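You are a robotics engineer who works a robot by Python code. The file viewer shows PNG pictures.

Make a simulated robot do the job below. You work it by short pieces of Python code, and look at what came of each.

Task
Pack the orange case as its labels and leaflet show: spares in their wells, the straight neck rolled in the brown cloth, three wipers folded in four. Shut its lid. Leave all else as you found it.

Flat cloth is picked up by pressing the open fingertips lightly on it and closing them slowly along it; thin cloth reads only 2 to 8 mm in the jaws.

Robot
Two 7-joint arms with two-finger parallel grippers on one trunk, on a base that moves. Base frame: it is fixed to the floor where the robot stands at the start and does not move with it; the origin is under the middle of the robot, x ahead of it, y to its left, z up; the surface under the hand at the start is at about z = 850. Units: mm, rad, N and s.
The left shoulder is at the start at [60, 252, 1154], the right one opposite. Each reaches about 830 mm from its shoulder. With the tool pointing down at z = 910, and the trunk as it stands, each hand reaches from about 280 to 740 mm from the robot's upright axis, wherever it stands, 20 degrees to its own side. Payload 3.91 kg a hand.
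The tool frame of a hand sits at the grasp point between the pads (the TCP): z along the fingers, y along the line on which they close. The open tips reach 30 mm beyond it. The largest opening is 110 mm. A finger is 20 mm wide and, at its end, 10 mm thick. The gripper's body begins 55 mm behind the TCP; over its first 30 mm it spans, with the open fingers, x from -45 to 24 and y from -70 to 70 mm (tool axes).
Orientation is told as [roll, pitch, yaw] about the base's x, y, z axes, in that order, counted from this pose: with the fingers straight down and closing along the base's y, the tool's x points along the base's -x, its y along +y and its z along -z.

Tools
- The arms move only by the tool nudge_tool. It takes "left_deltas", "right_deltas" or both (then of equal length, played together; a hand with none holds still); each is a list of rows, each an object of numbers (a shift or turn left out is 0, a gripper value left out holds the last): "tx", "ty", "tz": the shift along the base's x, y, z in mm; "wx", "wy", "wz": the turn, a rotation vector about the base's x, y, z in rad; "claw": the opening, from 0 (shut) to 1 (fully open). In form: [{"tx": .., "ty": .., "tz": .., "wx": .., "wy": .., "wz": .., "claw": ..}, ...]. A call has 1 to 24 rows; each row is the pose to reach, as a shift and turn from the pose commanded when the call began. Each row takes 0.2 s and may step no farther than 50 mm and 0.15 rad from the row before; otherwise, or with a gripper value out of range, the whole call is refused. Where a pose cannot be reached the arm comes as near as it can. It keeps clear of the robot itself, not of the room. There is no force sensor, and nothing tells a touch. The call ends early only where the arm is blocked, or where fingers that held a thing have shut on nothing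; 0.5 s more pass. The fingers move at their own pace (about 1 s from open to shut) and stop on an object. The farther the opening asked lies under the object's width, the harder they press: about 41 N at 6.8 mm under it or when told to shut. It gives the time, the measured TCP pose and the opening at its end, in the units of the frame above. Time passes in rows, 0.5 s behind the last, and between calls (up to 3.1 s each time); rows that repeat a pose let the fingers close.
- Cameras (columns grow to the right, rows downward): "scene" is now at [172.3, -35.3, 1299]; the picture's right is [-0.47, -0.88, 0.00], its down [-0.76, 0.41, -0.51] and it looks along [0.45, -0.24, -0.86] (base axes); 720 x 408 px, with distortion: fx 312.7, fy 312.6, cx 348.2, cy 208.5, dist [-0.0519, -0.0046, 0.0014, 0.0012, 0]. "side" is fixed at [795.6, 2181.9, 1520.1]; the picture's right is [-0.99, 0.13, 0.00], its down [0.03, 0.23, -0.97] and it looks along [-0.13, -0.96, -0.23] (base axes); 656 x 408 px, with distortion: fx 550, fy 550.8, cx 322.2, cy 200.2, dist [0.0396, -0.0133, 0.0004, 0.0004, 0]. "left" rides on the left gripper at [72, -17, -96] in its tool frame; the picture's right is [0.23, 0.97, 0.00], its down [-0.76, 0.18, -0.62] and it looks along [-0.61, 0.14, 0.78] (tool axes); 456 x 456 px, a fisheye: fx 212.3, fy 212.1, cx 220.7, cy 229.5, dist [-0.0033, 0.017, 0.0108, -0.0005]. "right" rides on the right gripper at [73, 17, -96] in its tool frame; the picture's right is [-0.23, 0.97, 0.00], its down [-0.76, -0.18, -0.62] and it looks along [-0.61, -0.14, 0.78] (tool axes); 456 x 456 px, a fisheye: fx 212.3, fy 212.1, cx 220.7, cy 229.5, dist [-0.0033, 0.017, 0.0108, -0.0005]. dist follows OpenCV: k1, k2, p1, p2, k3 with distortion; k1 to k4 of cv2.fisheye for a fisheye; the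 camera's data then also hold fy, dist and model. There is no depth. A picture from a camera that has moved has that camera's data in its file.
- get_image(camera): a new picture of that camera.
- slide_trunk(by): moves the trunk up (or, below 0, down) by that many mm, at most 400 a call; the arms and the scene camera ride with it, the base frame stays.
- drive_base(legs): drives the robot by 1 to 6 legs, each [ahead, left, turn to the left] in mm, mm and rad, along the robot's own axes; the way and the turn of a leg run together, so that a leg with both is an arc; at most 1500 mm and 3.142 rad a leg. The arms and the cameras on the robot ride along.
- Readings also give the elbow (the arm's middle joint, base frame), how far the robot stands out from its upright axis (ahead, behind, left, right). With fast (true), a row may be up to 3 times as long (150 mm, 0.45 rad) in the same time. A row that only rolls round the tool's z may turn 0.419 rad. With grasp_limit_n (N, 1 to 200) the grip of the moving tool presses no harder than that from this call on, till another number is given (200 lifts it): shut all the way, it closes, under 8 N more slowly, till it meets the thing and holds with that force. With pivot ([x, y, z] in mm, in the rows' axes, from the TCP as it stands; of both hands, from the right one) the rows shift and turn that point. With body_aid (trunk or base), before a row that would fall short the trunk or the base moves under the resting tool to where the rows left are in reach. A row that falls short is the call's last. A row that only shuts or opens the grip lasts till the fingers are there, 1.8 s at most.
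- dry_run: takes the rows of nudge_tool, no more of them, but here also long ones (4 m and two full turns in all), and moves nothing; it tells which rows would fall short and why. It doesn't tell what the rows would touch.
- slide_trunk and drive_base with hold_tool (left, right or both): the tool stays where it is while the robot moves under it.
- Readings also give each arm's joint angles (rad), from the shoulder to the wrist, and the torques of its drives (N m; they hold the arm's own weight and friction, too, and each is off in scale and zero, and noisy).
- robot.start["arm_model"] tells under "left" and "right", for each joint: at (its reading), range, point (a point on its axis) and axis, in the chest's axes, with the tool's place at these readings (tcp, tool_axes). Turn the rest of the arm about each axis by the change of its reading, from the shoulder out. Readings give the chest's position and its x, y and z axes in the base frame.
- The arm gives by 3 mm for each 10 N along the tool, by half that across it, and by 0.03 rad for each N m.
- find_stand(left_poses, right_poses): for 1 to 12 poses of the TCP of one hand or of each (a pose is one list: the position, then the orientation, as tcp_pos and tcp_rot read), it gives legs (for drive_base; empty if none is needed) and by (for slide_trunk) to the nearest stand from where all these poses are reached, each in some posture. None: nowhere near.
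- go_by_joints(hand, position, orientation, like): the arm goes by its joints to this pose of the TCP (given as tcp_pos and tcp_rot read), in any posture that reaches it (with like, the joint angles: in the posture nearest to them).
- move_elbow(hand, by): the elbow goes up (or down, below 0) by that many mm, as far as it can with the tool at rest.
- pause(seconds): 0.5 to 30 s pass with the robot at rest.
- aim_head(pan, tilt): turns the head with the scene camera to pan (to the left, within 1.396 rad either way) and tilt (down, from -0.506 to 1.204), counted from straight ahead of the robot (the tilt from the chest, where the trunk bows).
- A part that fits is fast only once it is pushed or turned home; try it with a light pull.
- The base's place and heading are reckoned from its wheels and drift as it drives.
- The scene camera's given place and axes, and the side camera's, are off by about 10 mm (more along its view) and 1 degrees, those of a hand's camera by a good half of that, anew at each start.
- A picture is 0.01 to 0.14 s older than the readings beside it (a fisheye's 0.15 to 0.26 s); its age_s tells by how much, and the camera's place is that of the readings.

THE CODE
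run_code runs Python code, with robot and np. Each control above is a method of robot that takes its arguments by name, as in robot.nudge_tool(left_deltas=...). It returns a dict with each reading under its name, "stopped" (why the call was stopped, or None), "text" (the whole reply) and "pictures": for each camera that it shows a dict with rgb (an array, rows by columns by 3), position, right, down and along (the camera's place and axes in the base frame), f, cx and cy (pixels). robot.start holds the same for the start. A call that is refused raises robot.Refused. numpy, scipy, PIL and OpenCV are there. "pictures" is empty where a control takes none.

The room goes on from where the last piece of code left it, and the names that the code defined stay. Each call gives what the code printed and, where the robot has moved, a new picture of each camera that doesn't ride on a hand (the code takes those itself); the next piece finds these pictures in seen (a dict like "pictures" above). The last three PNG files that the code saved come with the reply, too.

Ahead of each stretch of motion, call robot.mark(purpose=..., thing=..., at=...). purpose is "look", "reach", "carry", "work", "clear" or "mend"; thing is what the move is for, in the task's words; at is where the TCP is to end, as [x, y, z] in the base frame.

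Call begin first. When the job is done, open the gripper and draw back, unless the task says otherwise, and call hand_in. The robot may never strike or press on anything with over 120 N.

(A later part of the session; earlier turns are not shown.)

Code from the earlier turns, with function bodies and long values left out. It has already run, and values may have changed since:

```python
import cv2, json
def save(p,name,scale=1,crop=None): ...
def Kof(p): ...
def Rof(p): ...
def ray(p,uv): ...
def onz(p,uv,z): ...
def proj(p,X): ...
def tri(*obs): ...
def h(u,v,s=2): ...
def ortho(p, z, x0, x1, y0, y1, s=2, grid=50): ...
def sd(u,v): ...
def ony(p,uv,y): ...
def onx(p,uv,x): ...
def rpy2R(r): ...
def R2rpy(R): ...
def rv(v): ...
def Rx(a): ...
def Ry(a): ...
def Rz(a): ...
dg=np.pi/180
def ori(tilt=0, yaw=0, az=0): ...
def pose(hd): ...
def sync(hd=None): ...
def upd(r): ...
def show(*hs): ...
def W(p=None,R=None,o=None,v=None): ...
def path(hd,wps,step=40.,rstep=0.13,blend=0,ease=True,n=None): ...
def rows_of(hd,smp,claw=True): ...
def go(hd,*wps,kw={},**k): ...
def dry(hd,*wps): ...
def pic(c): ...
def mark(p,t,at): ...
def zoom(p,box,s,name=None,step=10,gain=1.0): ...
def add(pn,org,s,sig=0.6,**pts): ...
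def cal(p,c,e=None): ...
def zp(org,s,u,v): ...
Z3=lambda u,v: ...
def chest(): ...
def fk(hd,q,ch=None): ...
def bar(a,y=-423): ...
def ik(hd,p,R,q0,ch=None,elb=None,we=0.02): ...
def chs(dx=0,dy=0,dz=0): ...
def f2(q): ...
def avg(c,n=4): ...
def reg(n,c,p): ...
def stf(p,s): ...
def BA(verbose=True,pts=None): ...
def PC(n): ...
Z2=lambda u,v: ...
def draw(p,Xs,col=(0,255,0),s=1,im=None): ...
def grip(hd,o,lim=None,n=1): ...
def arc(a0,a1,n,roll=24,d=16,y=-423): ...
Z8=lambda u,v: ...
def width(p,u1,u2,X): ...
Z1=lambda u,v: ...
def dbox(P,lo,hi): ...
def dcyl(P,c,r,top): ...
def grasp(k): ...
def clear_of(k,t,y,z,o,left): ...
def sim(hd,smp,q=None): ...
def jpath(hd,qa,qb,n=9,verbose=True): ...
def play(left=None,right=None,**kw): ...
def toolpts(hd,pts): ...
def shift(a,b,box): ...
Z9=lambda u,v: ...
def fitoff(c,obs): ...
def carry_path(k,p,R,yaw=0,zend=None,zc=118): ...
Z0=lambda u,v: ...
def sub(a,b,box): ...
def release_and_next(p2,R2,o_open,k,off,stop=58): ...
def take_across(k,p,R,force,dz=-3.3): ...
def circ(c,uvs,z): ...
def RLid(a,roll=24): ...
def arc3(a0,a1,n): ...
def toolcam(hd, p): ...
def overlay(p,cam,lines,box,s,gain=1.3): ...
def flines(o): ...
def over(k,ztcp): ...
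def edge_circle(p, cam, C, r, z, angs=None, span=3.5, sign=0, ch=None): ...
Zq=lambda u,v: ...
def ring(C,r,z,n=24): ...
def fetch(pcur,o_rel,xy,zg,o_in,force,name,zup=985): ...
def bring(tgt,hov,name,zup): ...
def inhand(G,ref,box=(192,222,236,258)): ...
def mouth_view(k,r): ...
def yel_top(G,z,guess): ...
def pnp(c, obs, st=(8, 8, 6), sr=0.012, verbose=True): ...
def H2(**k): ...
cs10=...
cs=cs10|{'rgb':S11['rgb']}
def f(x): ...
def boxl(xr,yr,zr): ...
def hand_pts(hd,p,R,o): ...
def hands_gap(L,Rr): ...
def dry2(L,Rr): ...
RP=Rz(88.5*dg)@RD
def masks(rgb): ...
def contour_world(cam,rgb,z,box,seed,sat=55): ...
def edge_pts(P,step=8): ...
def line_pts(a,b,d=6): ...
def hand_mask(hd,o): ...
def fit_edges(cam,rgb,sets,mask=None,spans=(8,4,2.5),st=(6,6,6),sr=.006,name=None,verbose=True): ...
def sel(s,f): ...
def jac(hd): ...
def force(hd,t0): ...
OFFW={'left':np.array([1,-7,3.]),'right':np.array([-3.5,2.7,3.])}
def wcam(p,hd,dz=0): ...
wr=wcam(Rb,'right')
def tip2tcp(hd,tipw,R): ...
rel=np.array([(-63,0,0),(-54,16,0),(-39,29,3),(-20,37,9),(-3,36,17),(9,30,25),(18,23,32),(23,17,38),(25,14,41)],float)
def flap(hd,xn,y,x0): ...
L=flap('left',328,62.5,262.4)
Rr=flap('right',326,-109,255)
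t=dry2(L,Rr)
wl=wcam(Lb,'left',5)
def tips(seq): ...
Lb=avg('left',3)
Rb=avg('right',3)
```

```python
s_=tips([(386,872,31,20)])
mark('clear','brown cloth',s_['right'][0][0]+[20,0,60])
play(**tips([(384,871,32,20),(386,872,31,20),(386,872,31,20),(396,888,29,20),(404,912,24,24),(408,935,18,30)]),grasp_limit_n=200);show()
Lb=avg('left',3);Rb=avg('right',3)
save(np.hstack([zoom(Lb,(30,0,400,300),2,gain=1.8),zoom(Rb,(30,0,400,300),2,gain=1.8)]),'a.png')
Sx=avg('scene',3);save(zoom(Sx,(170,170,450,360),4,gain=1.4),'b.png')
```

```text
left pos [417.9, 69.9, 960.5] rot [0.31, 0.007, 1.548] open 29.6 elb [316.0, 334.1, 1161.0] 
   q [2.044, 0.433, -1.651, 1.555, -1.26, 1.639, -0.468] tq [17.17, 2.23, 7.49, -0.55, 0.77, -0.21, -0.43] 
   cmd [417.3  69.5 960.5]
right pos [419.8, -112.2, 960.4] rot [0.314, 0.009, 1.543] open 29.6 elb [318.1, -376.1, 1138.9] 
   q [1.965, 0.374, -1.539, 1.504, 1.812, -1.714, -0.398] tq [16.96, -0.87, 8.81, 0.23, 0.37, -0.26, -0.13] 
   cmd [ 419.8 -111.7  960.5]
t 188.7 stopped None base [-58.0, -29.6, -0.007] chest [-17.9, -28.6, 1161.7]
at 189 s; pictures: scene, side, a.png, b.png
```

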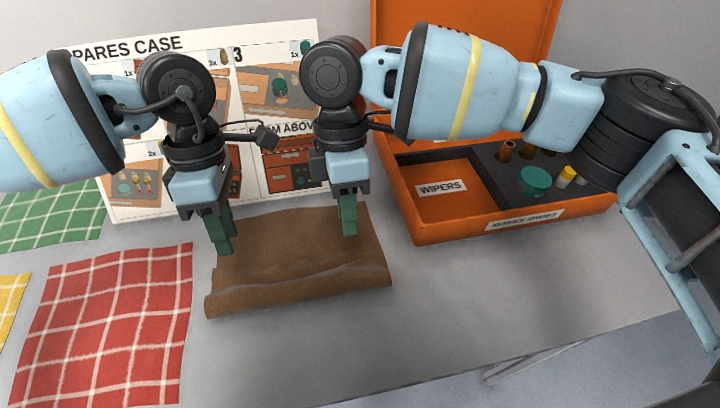

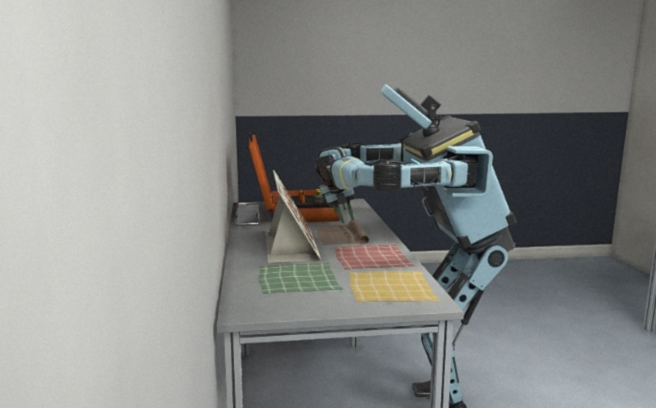

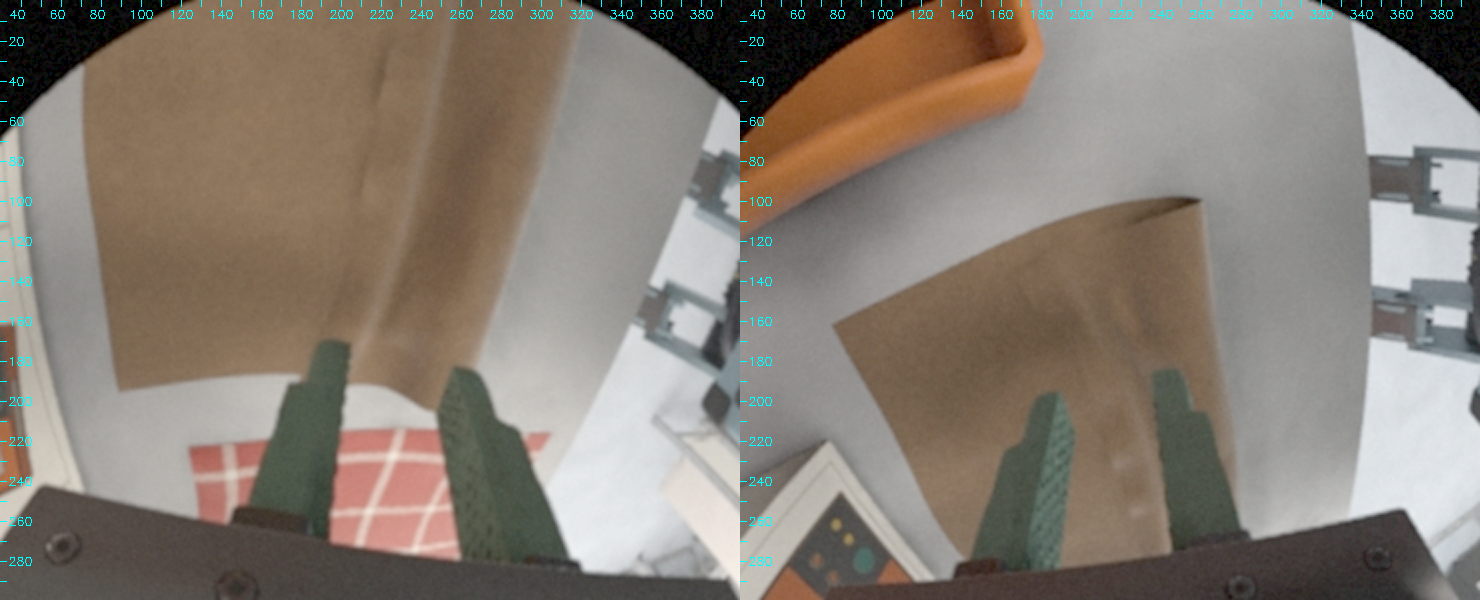

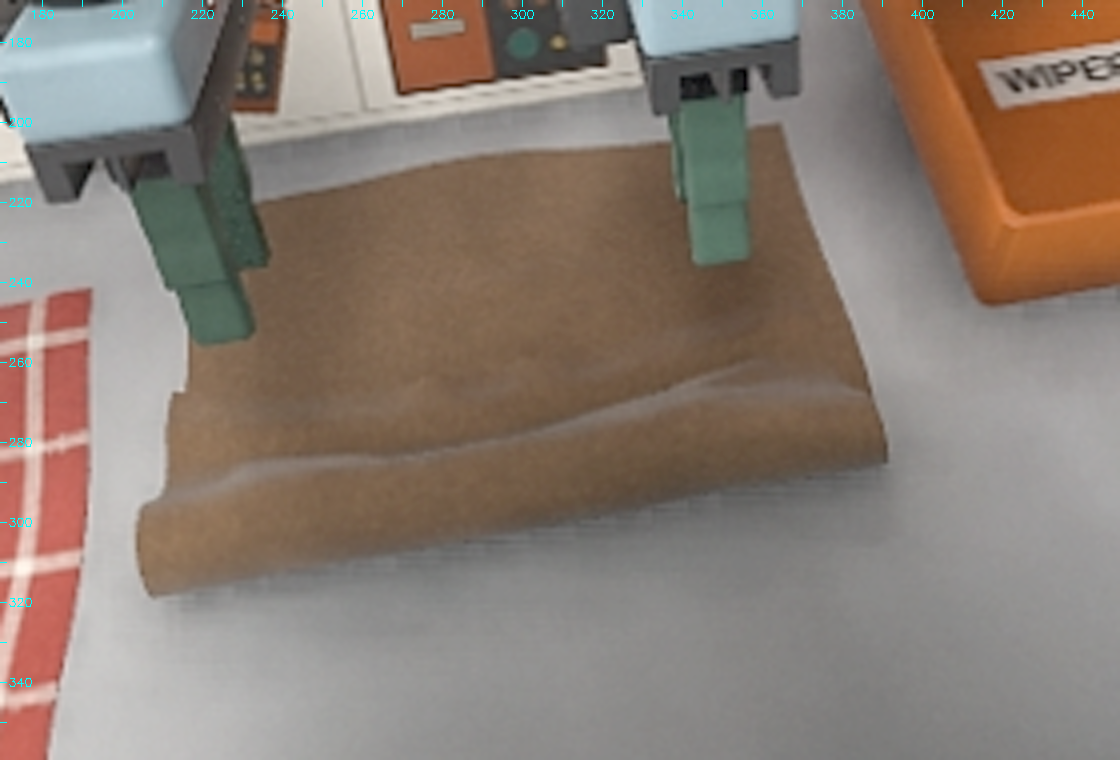

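```python
def axis_from_sil(cam,uv,r,side,zc=None):
    # cylinder along y resting on the table; side=+1: axis lies at larger x than the ray
    d=ray(cam,uv);o=cam['position'];zc=855.3+r if zc is None else zc
    n=np.array([-d[2],d[0]]);n/=np.linalg.norm(n);n*=np.sign(n[0])*side
    x=o[0]+(r-(zc-o[2])*n[1])/n[0];t=((x-o[0])*d[0]+(zc-o[2])*d[2])/(d[0]**2+d[2]**2)
    return np.array([x,o[1]+t*d[1]])
Zs=lambda u,v: zp((170,170),4,u,v)
print('head',[axis_from_sil(cs10,Zs(*u),16,1,871) for u in[(160,596),(270,578),(400,555),(550,526),(700,492),(780,478),(880,462)]])
wl=wcam(Lb,'left',5);wr=wcam(Rb,'right')
print('left',[axis_from_sil(wl,u,16,1,871) for u in[(269,180),(283,135),(300,80),(313,30)]])
print('right',[axis_from_sil(wr,u,16,1,871) for u in[(260,102),(264,150),(270,200),(277,250)]])
print('flap edge',onz(wl,[(222,25),(210,100),(194,155)],857),onz(cs10,[Zs(175,393)],857),'far',onz(wl,[(88,195),(78,130),(72,60)],855),onz(wr,[(76,162)],855),onz(cs10,[Zs(780,124),Zs(520,150)],855))
def enh(p,box,s,sig=12,k=5):
    im=zoom(p,box,s).astype(np.float32);g=im.mean(2,keepdims=True);b=cv2.GaussianBlur(g,(0,0),sig*s/2)[...,None]
    return np.clip(im*1.2+(cv2.GaussianBlur(g,(0,0),s*.6)[...,None]-b)*k,0,255).astype(np.uint8)
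Lb=avg('left',8);Rb=avg('right',8)
save(np.hstack([enh(Lb,(130,0,330,240),3.5),enh(Rb,(120,80,320,320),3.5)]),'a.png')
```

```text
head [array([345.2, 111.5]), array([344.7,  71.6]), array([344.5,  24. ]), array([345.1, -32. ]), array([347.5, -89.8]), array([ 347. , -121.1]), array([ 345.8, -160.7])]
left [array([350.3,  82.5]), array([351.6,  33.4]), array([351.8, -21.3]), array([353.5, -69.1])]
right [array([ 347.3, -159.9]), array([ 352.8, -112.5]), array([355. , -53.7]), array([353.7,  27.4])]
flap edge [[410.2 -50.4 857. ]
 [406.7  17.3 857. ]
 [412.4  71.6 857. ]] [[419.  113.3 857. ]] far [[517.7 114.8 855. ]
 [520.3  48.3 855. ]
 [524.2 -10.8 855. ]] [[ 512.5 -166.   855. ]] [[ 512.6 -164.5  855. ]
 [ 520.7  -40.   855. ]]
at 189 s; pictures: a.png
```

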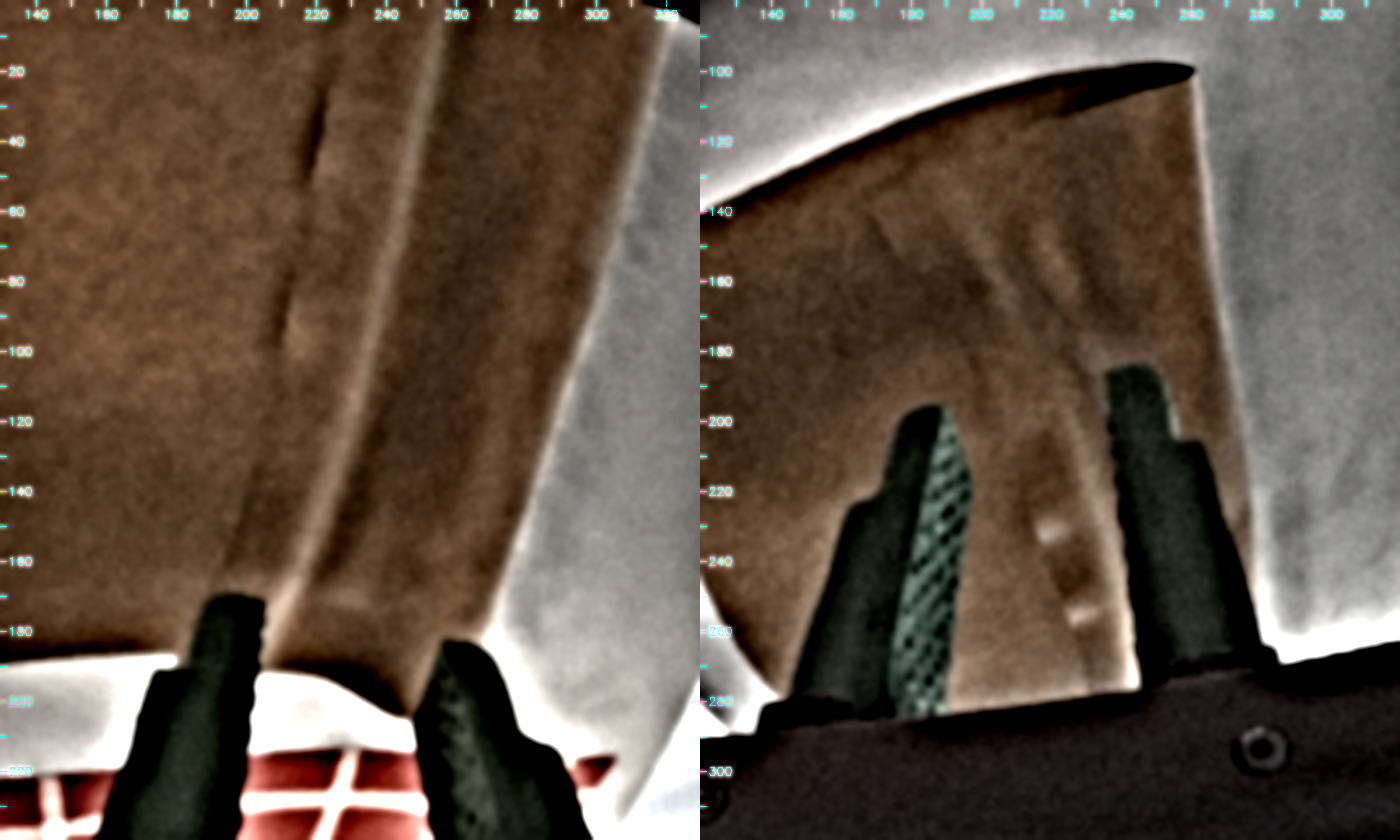

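```python
YH={'left':62.5,'right':-108.};EE={'left':3.5,'right':5.}
def axp(seq,de=0):
    out={}
    for hd in('left','right'):
        out[hd]=[]
        for it in seq:
            x,z,pt,o=it[:4];e=EE[hd]+(it[4] if len(it)>4 else 0);R=Ry(pt*dg)@RP
            out[hd].append((np.array([x,YH[hd],z])-OFFW[hd]-R[:,2]*(30-e),R,o))
    return out
XN=350.5
s_=axp([(385,925,22,46,-4),(365,908,27,46,-6),(XN,871,27,46,-26),(XN,871,27,46,-12),(XN,871,27,46,-3.5),(XN,871,27,46,-3.5)])
print(hands_gap(s_['left'],s_['right']),dry2(s_['left'],s_['right']))
mark('reach','straight neck in the brown cloth',s_['right'][-1][0])
play(**{k:v[:-1] for k,v in s_.items()});show()
Lb=avg('left',3);Rb=avg('right',3)
save(np.hstack([zoom(Lb,(110,60,350,290),3,gain=1.8),zoom(Rb,(100,60,340,290),3,gain=1.8)]),'a.png')
save(zoom(avg('scene',3),(170,200,450,360),4,gain=1.4),'b.png')
```

```text
[27, 27, 27, 27, 27, 27] every row is in reach
left pos [363.4, 70.0, 894.7] rot [0.47, 0.008, 1.55] open 45.6 elb [312.0, 339.9, 1120.0] 
   q [1.918, 0.454, -1.709, 1.632, -1.232, 1.581, -0.431] tq [17.0, 2.45, 7.81, 0.43, 0.79, -0.14, -0.51] 
   cmd [363.1  69.5 894.7]
right pos [367.7, -110.5, 896.2] rot [0.466, 0.007, 1.544] open 45.2 elb [311.0, -384.0, 1097.9] 
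   q [1.84, 0.398, -1.595, 1.581, 1.845, -1.655, -0.358] tq [13.78, -0.01, 6.26, 1.28, 0.11, -0.15, -0.02] 
   cmd [ 366.9 -110.7  893.4]
t 190.8 stopped None base [-58.0, -29.7, -0.007] chest [-18.7, -28.5, 1161.5]
at 191 s; pictures: scene, side, a.png, b.png
```

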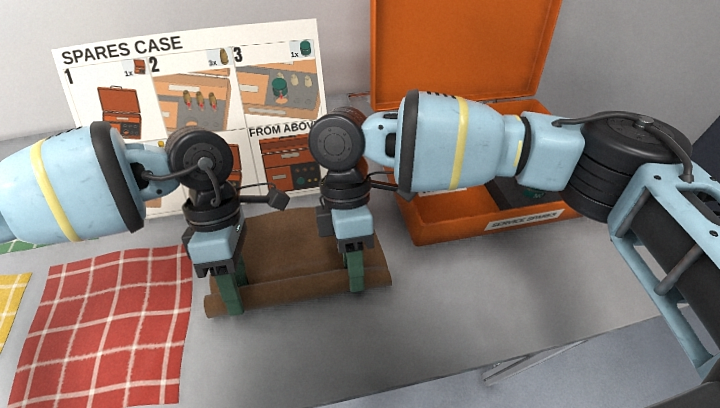

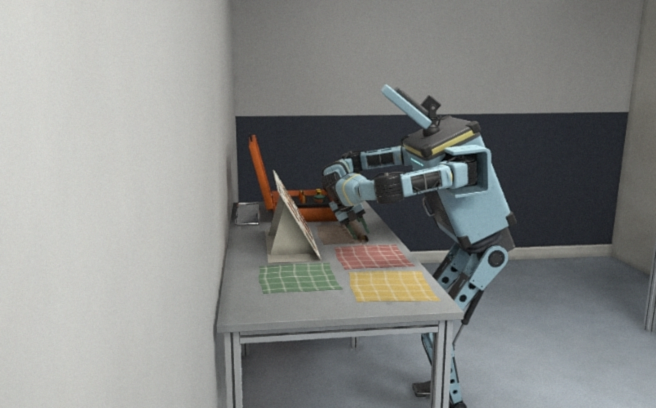

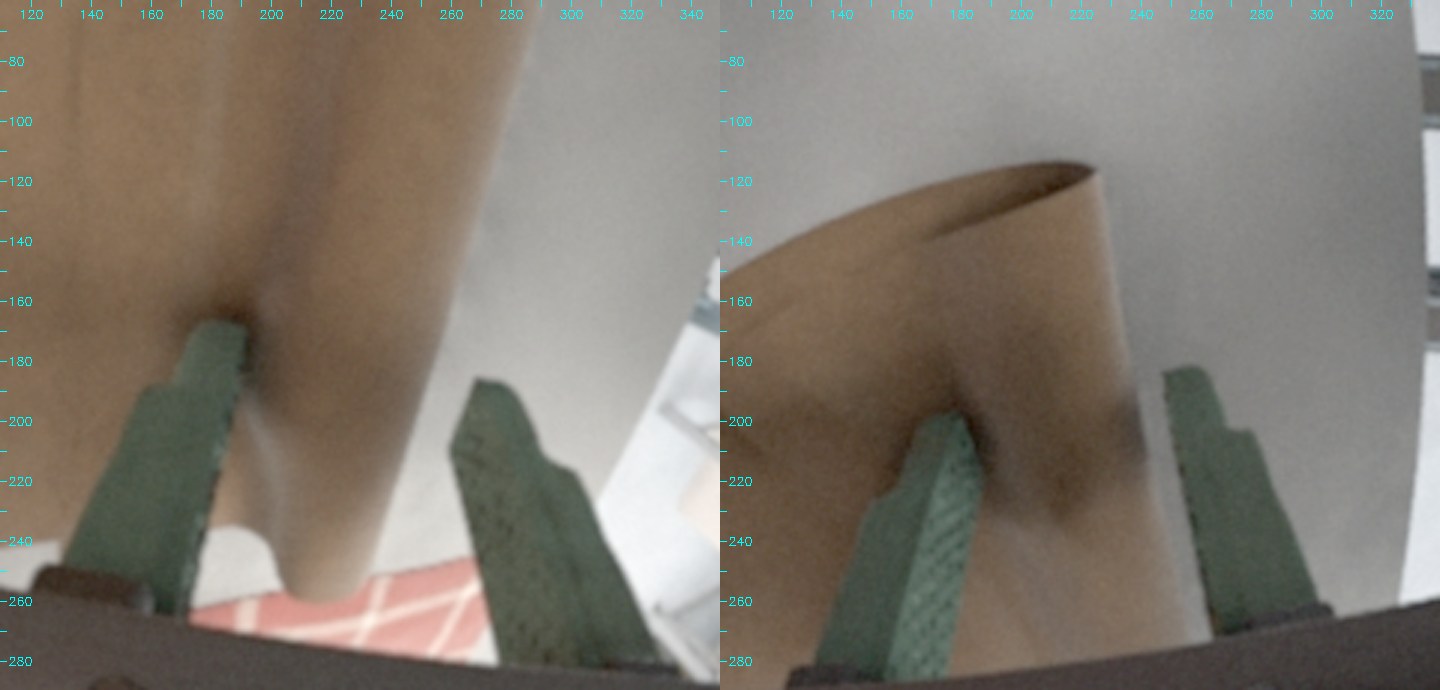

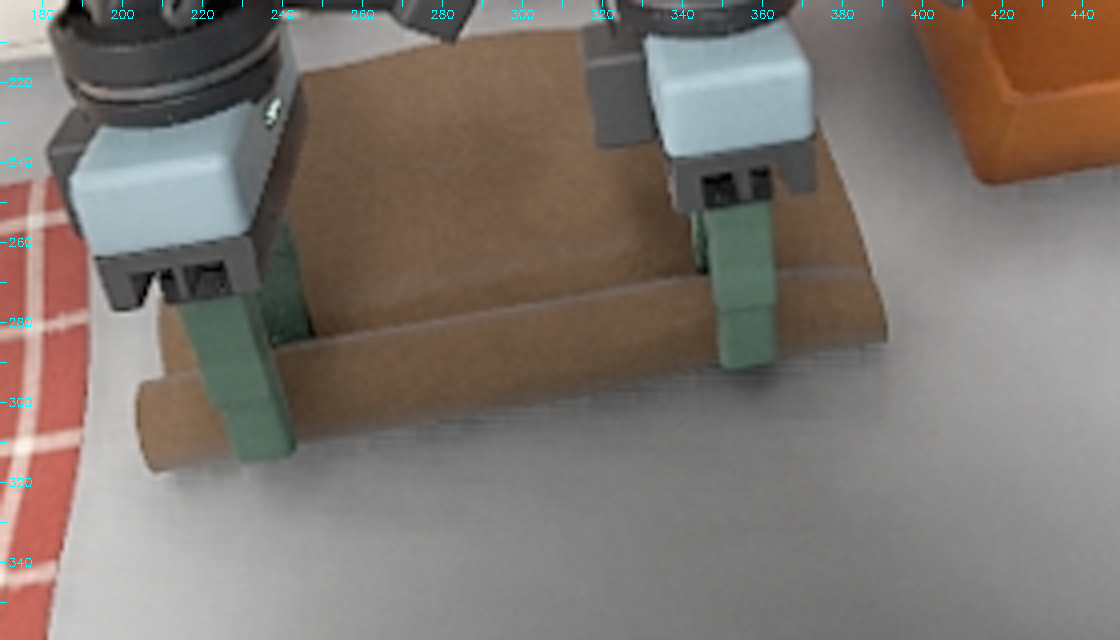

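```python
print(YH, EE)
show('left'); show('right')
pl=pic('left'); pr=pic('right'); ps=pic('scene')
save(pl,'l.png',2); save(pr,'r.png',2); save(ps,'s.png',2)
```

```text
{'left': 62.5, 'right': -108.0} {'left': 3.5, 'right': 5.0}
left pos [363.4, 70.0, 894.7] rot [0.47, 0.008, 1.55] open 45.6 elb [312.0, 339.9, 1120.0] 
   q [1.918, 0.454, -1.709, 1.632, -1.232, 1.581, -0.431] tq [17.0, 2.45, 7.81, 0.43, 0.79, -0.14, -0.51] 
   cmd [363.1  69.5 894.7]
t 190.8 stopped None base [-58.0, -29.7, -0.007] chest [-18.7, -28.5, 1161.5]
right pos [367.7, -110.5, 896.2] rot [0.466, 0.007, 1.544] open 45.2 elb [311.0, -384.0, 1097.9] 
   q [1.84, 0.398, -1.595, 1.581, 1.845, -1.655, -0.358] tq [13.78, -0.01, 6.26, 1.28, 0.11, -0.15, -0.02] 
   cmd [ 366.9 -110.7  893.4]
t 190.8 stopped None base [-58.0, -29.7, -0.007] chest [-18.7, -28.5, 1161.5]
at 191 s; pictures: l.png, r.png, s.png
```

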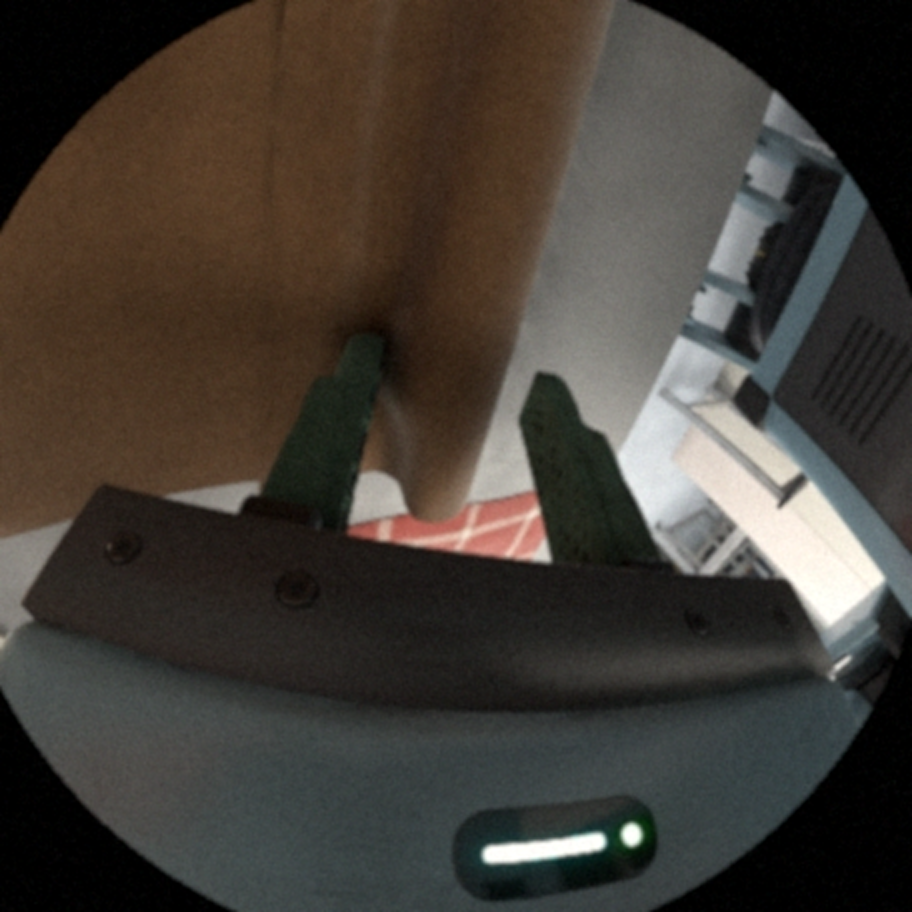

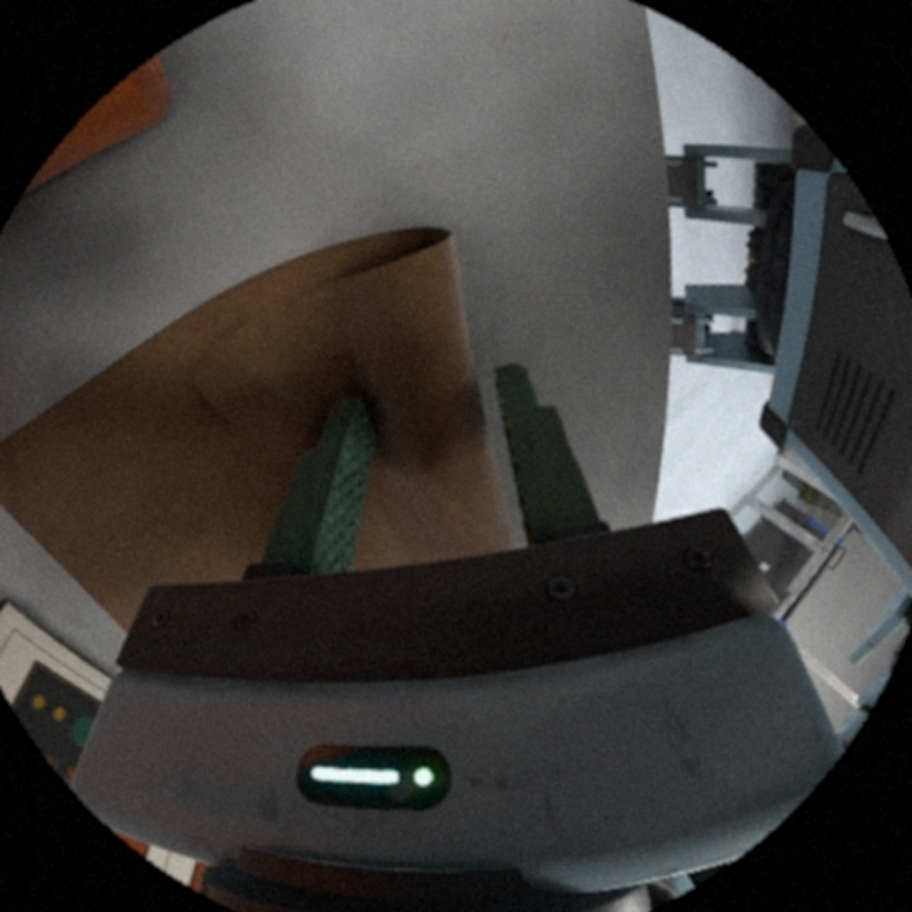

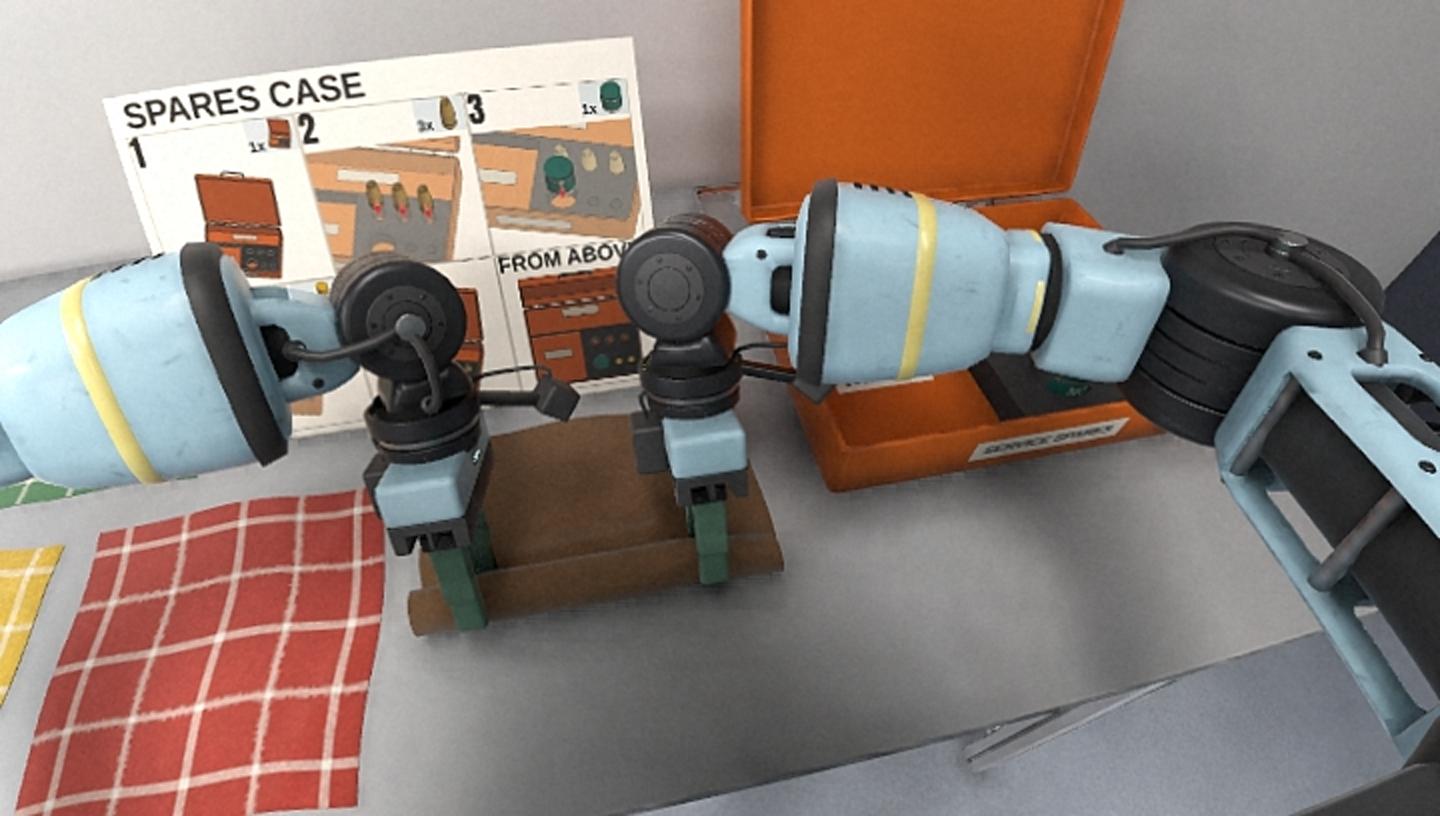

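```python
OFFW['right']=np.array([-3.5,2.7,0.5])
seq=[(351,871,27,40,-2.5),(351,871,27,34,-1),(351,871,27,0,0),(351,871,27,0,0),(351,871,27,0,0)]
A=axp(seq)
mark('reach','straight neck in the brown cloth',A['right'][-1][0])
play(**A,grasp_limit_n=25)
show()
pl=pic('left'); pr=pic('right')
save(np.hstack([pl['rgb'],pr['rgb']]),'lr.png',2)
```

```text
left pos [363.5, 69.2, 892.5] rot [0.471, 0.007, 1.554] open 32.0 elb [313.1, 340.0, 1117.9] 
   q [1.913, 0.45, -1.709, 1.628, -1.234, 1.58, -0.428] tq [15.58, 2.41, 7.46, 1.04, 0.87, -0.29, -0.52] 
   cmd [362.   69.5 891.6]
right pos [364.5, -111.2, 893.2] rot [0.475, 0.007, 1.553] open 26.5 elb [311.0, -384.0, 1095.0] 
   q [1.833, 0.398, -1.597, 1.585, 1.845, -1.656, -0.363] tq [15.26, 0.05, 8.24, 0.96, 0.1, 0.16, 0.17] 
   cmd [ 365.8 -110.7  892.8]
t 192.2 stopped None base [-58.0, -29.7, -0.007] chest [-18.7, -28.7, 1161.5]
at 192 s; pictures: scene, side, lr.png
```

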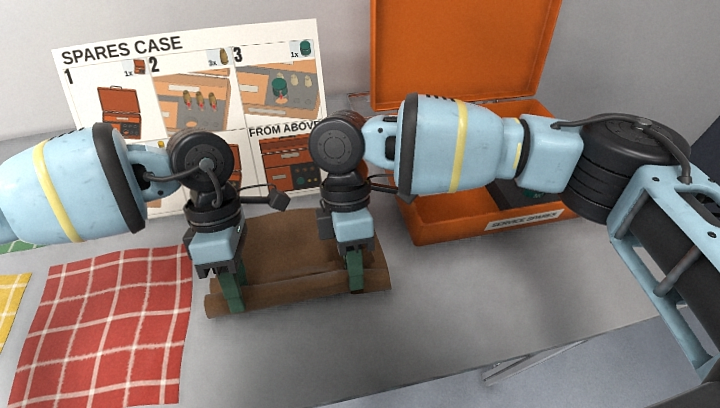

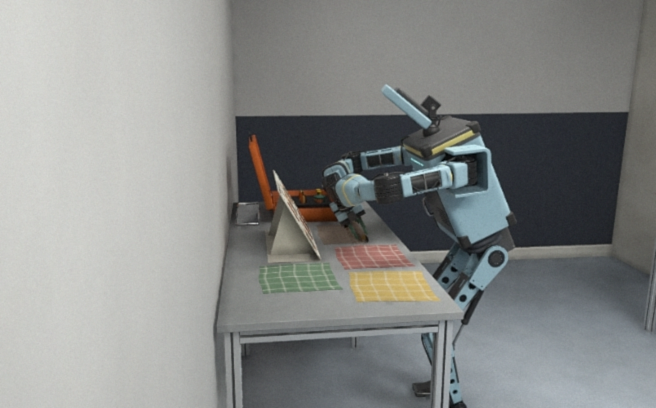

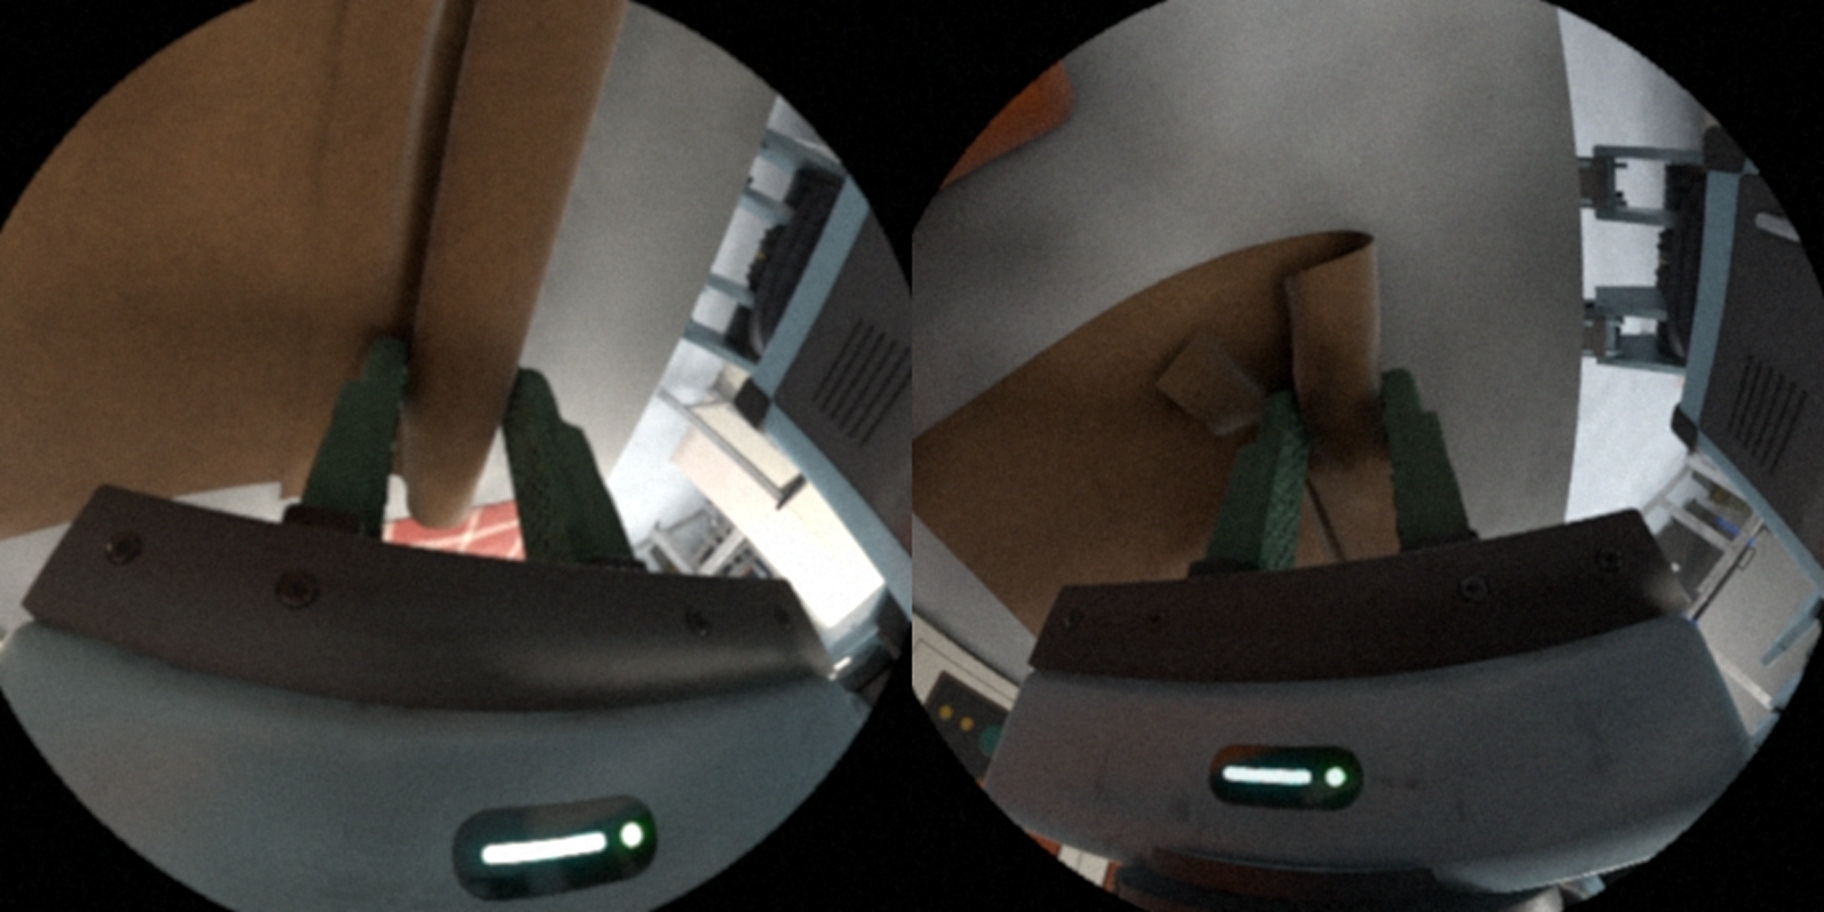

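```python
seq=[(347,875,28,0),(339,882,29,0),(327,890,30,0),(318,894,30,0),(314,896,30,0)]
A=axp(seq)
mark('work','roll the straight neck in the brown cloth',A['right'][-1][0])
play(**A)
show()
pl=avg('left',2); pr=avg('right',2); ps=avg('scene',2)
save(np.hstack([enh(pl['rgb']) if False else pl['rgb'],pr['rgb']]),'lr.png',2)
zoom(ps,(180,220,420,360),5,'s.png',gain=1.4)
sd=avg('side',3); zoom(sd,(310,200,400,260),10,'sd.png',gain=1.3)
```

```text
left pos [327.5, 69.6, 915.7] rot [0.522, 0.011, 1.553] open 32.0 elb [307.9, 352.2, 1128.9] 
   q [1.939, 0.492, -1.702, 1.759, -1.164, 1.581, -0.342] tq [16.9, 1.45, 8.35, 1.21, 1.74, -0.08, -0.74] 
   cmd [326.2  69.5 915.9]
right pos [329.0, -110.7, 916.9] rot [0.525, 0.01, 1.56] open 25.7 elb [307.1, -395.1, 1100.0] 
   q [1.838, 0.433, -1.567, 1.714, 1.909, -1.679, -0.264] tq [16.15, 0.58, 8.91, 0.04, 0.0, 0.14, 0.15] 
   cmd [ 330.  -110.7  917.2]
t 193.5 stopped None base [-58.0, -29.7, -0.007] chest [-18.4, -28.6, 1162.6]
at 194 s; pictures: scene, side, lr.png, s.png, sd.png
```

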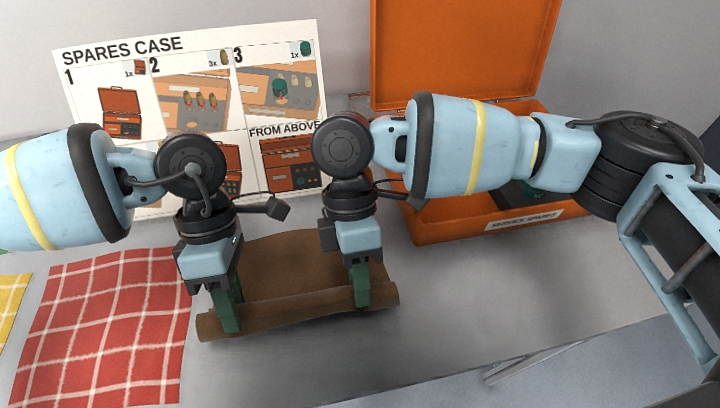

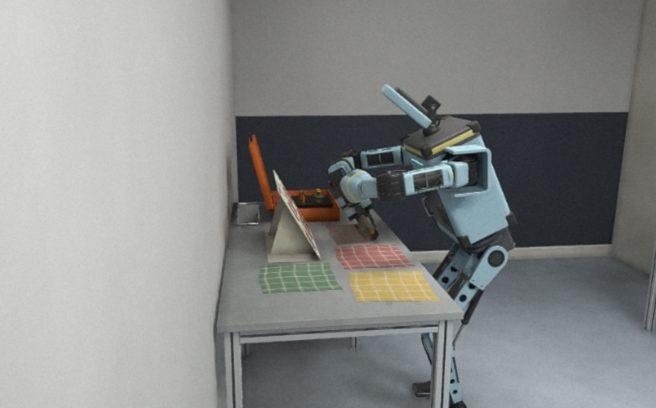

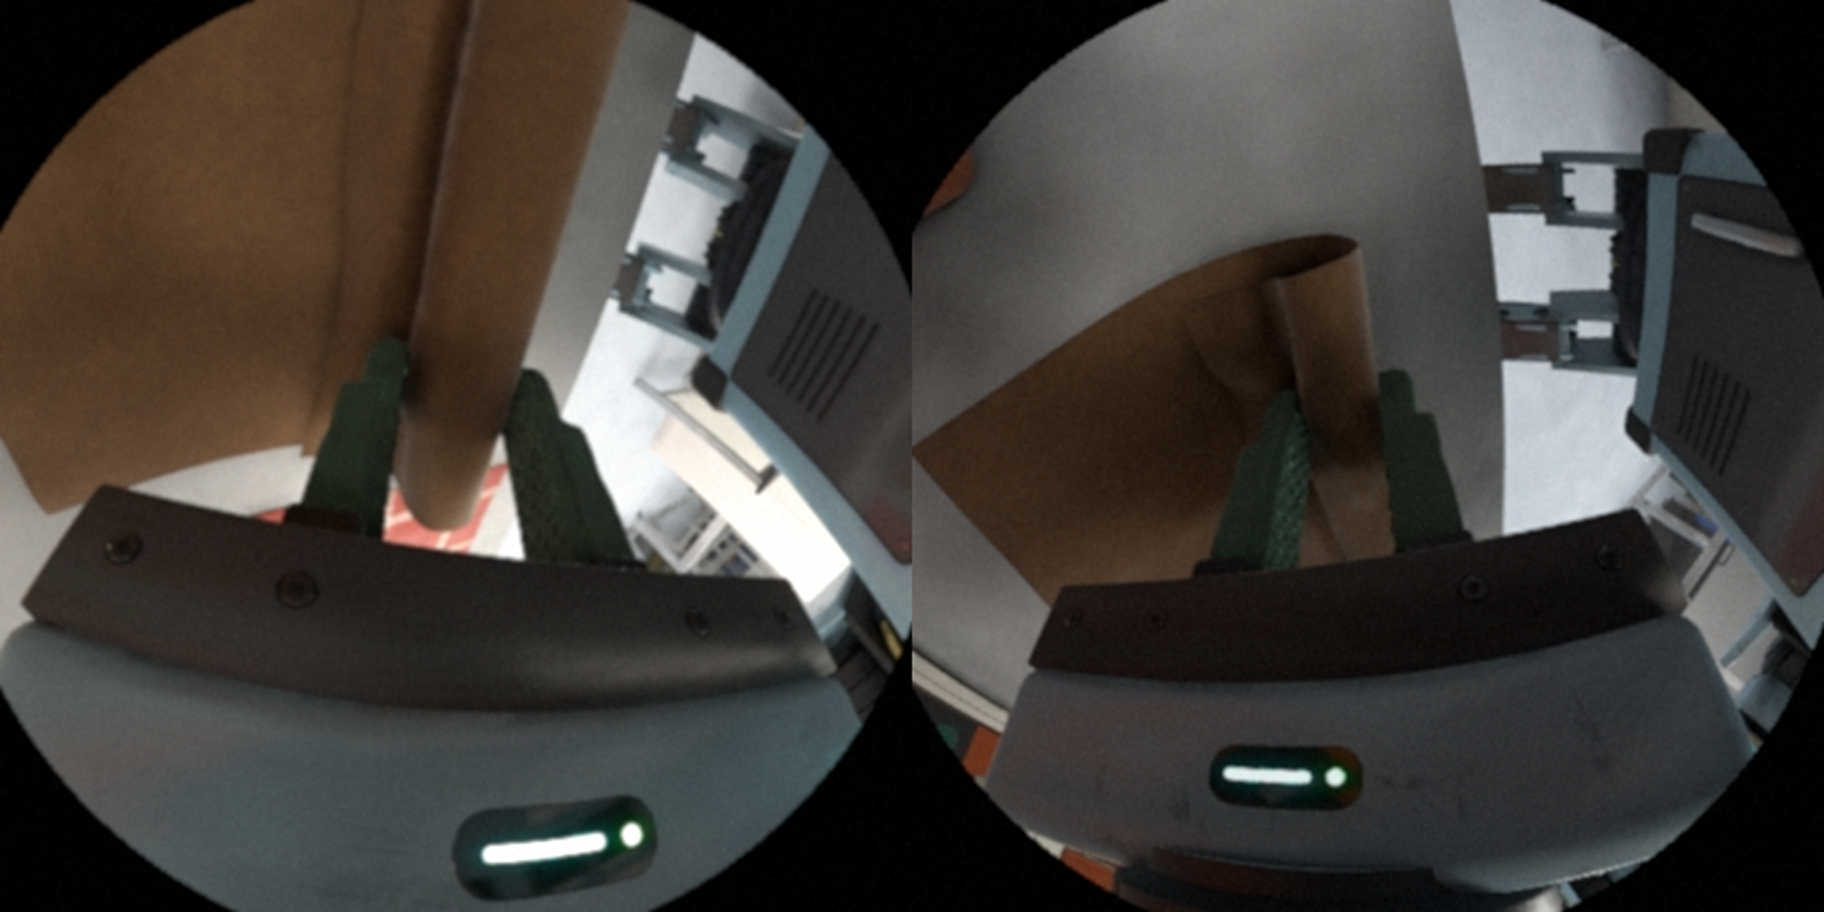

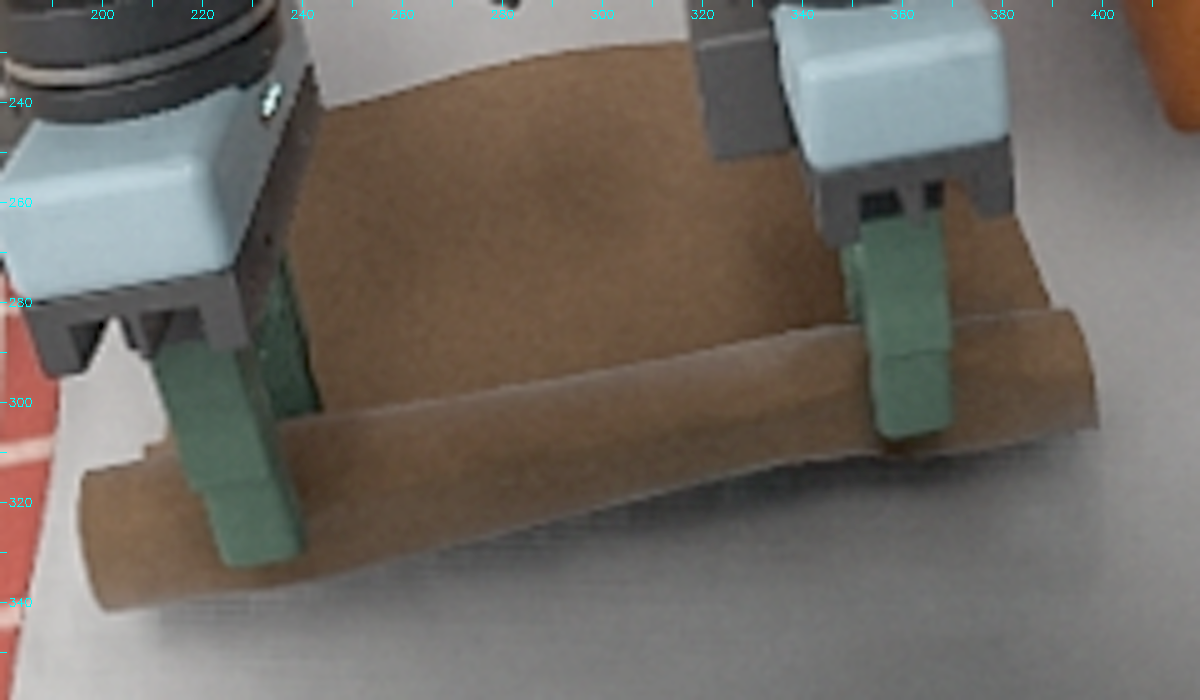

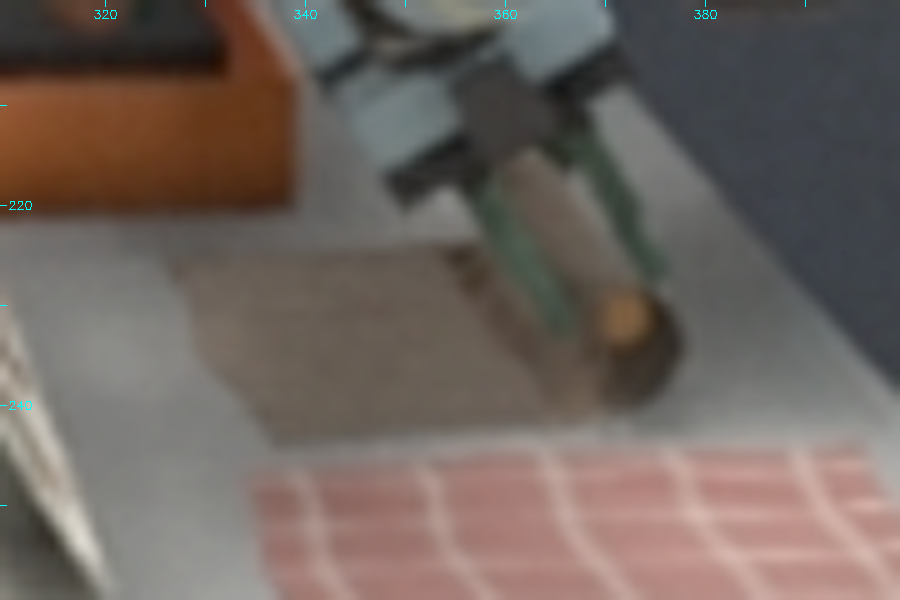

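```python
wl=wcam(pl,'left');wr=wcam(pr,'right')
print('left cam',wl['position'],'right cam',wr['position'])
for nm,c,pts in (('L',wl,[(303,455),(340,300),(352,100),(358,10),(50,513),(0,440)]),('R',wr,[(1185-912,312),(1240-912,400),(918-912,447)])):
    for u,v in pts:
        print(nm,(u,v),[np.round(onz(c,*h(u,v),z),0) for z in (856,862,868)])
cs=dict(cs10);cs['rgb']=ps['rgb']
for u,v in [(245,241),(280,232),(310,228),(210,309)]: print(np.round(onz(cs,u,v,855.5),0))
zoom(pl,(100,0,330,300),4,'l.png',gain=1.7);zoom(pr,(80,80,300,300),4,'r.png',gain=1.9)
```

```text
left cam [385.9   1.9 985.1] right cam [ 356.2 -181.2 1010.4]
Traceback (most recent call last):
  File "code90", line 5, in <module>
    print(nm,(u,v),[np.round(onz(c,*h(u,v),z),0) for z in (856,862,868)])
                             ~~~^^^^^^^^^^^^^
TypeError: onz() takes 3 positional arguments but 4 were given
at 194 s; pictures: none, as the robot has not moved
```

```python
for nm,c,pts in (('L',wl,[(303,455),(340,300),(352,100),(358,10),(50,513),(0,440)]),('R',wr,[(1185-912,312),(1240-912,400),(918-912,447)])):
    for u,v in pts:
        print(nm,(u,v),[np.round(onz(c,h(u,v),z),0).tolist() for z in (856,862,868)])
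cs=dict(cs10);cs['rgb']=ps['rgb']
for u,v in [(245,241),(280,232),(310,228),(210,309)]: print(np.round(onz(cs,(u,v),855.5),0))
zoom(pl,(100,0,330,300),4,'l.png',gain=1.7);zoom(pr,(80,80,300,300),4,'r.png',gain=1.9)
```

```text
L (303, 455) [[351.0, 113.0, 856.0], [353.0, 108.0, 862.0], [354.0, 103.0, 868.0]]
L (340, 300) [[340.0, 49.0, 856.0], [342.0, 47.0, 862.0], [344.0, 45.0, 868.0]]
L (352, 100) [[345.0, -15.0, 856.0], [347.0, -14.0, 862.0], [349.0, -13.0, 868.0]]
L (358, 10) [[348.0, -41.0, 856.0], [350.0, -39.0, 862.0], [352.0, -37.0, 868.0]]
L (50, 513) [[458.0, 117.0, 856.0], [455.0, 112.0, 862.0], [451.0, 107.0, 868.0]]
L (0, 440) [[463.0, 81.0, 856.0], [459.0, 78.0, 862.0], [455.0, 74.0, 868.0]]
R (273, 312) [[345.0, -152.0, 856.0], [346.0, -153.0, 862.0], [346.0, -155.0, 868.0]]
R (328, 400) [[339.0, -111.0, 856.0], [340.0, -114.0, 862.0], [341.0, -116.0, 868.0]]
R (6, 447) [[459.0, -160.0, 856.0], [455.0, -161.0, 862.0], [451.0, -162.0, 868.0]]
[463.  62. 856.]
[470.   0. 856.]
[469. -53. 856.]
[349. 115. 856.]
at 194 s; pictures: l.png, r.png
```

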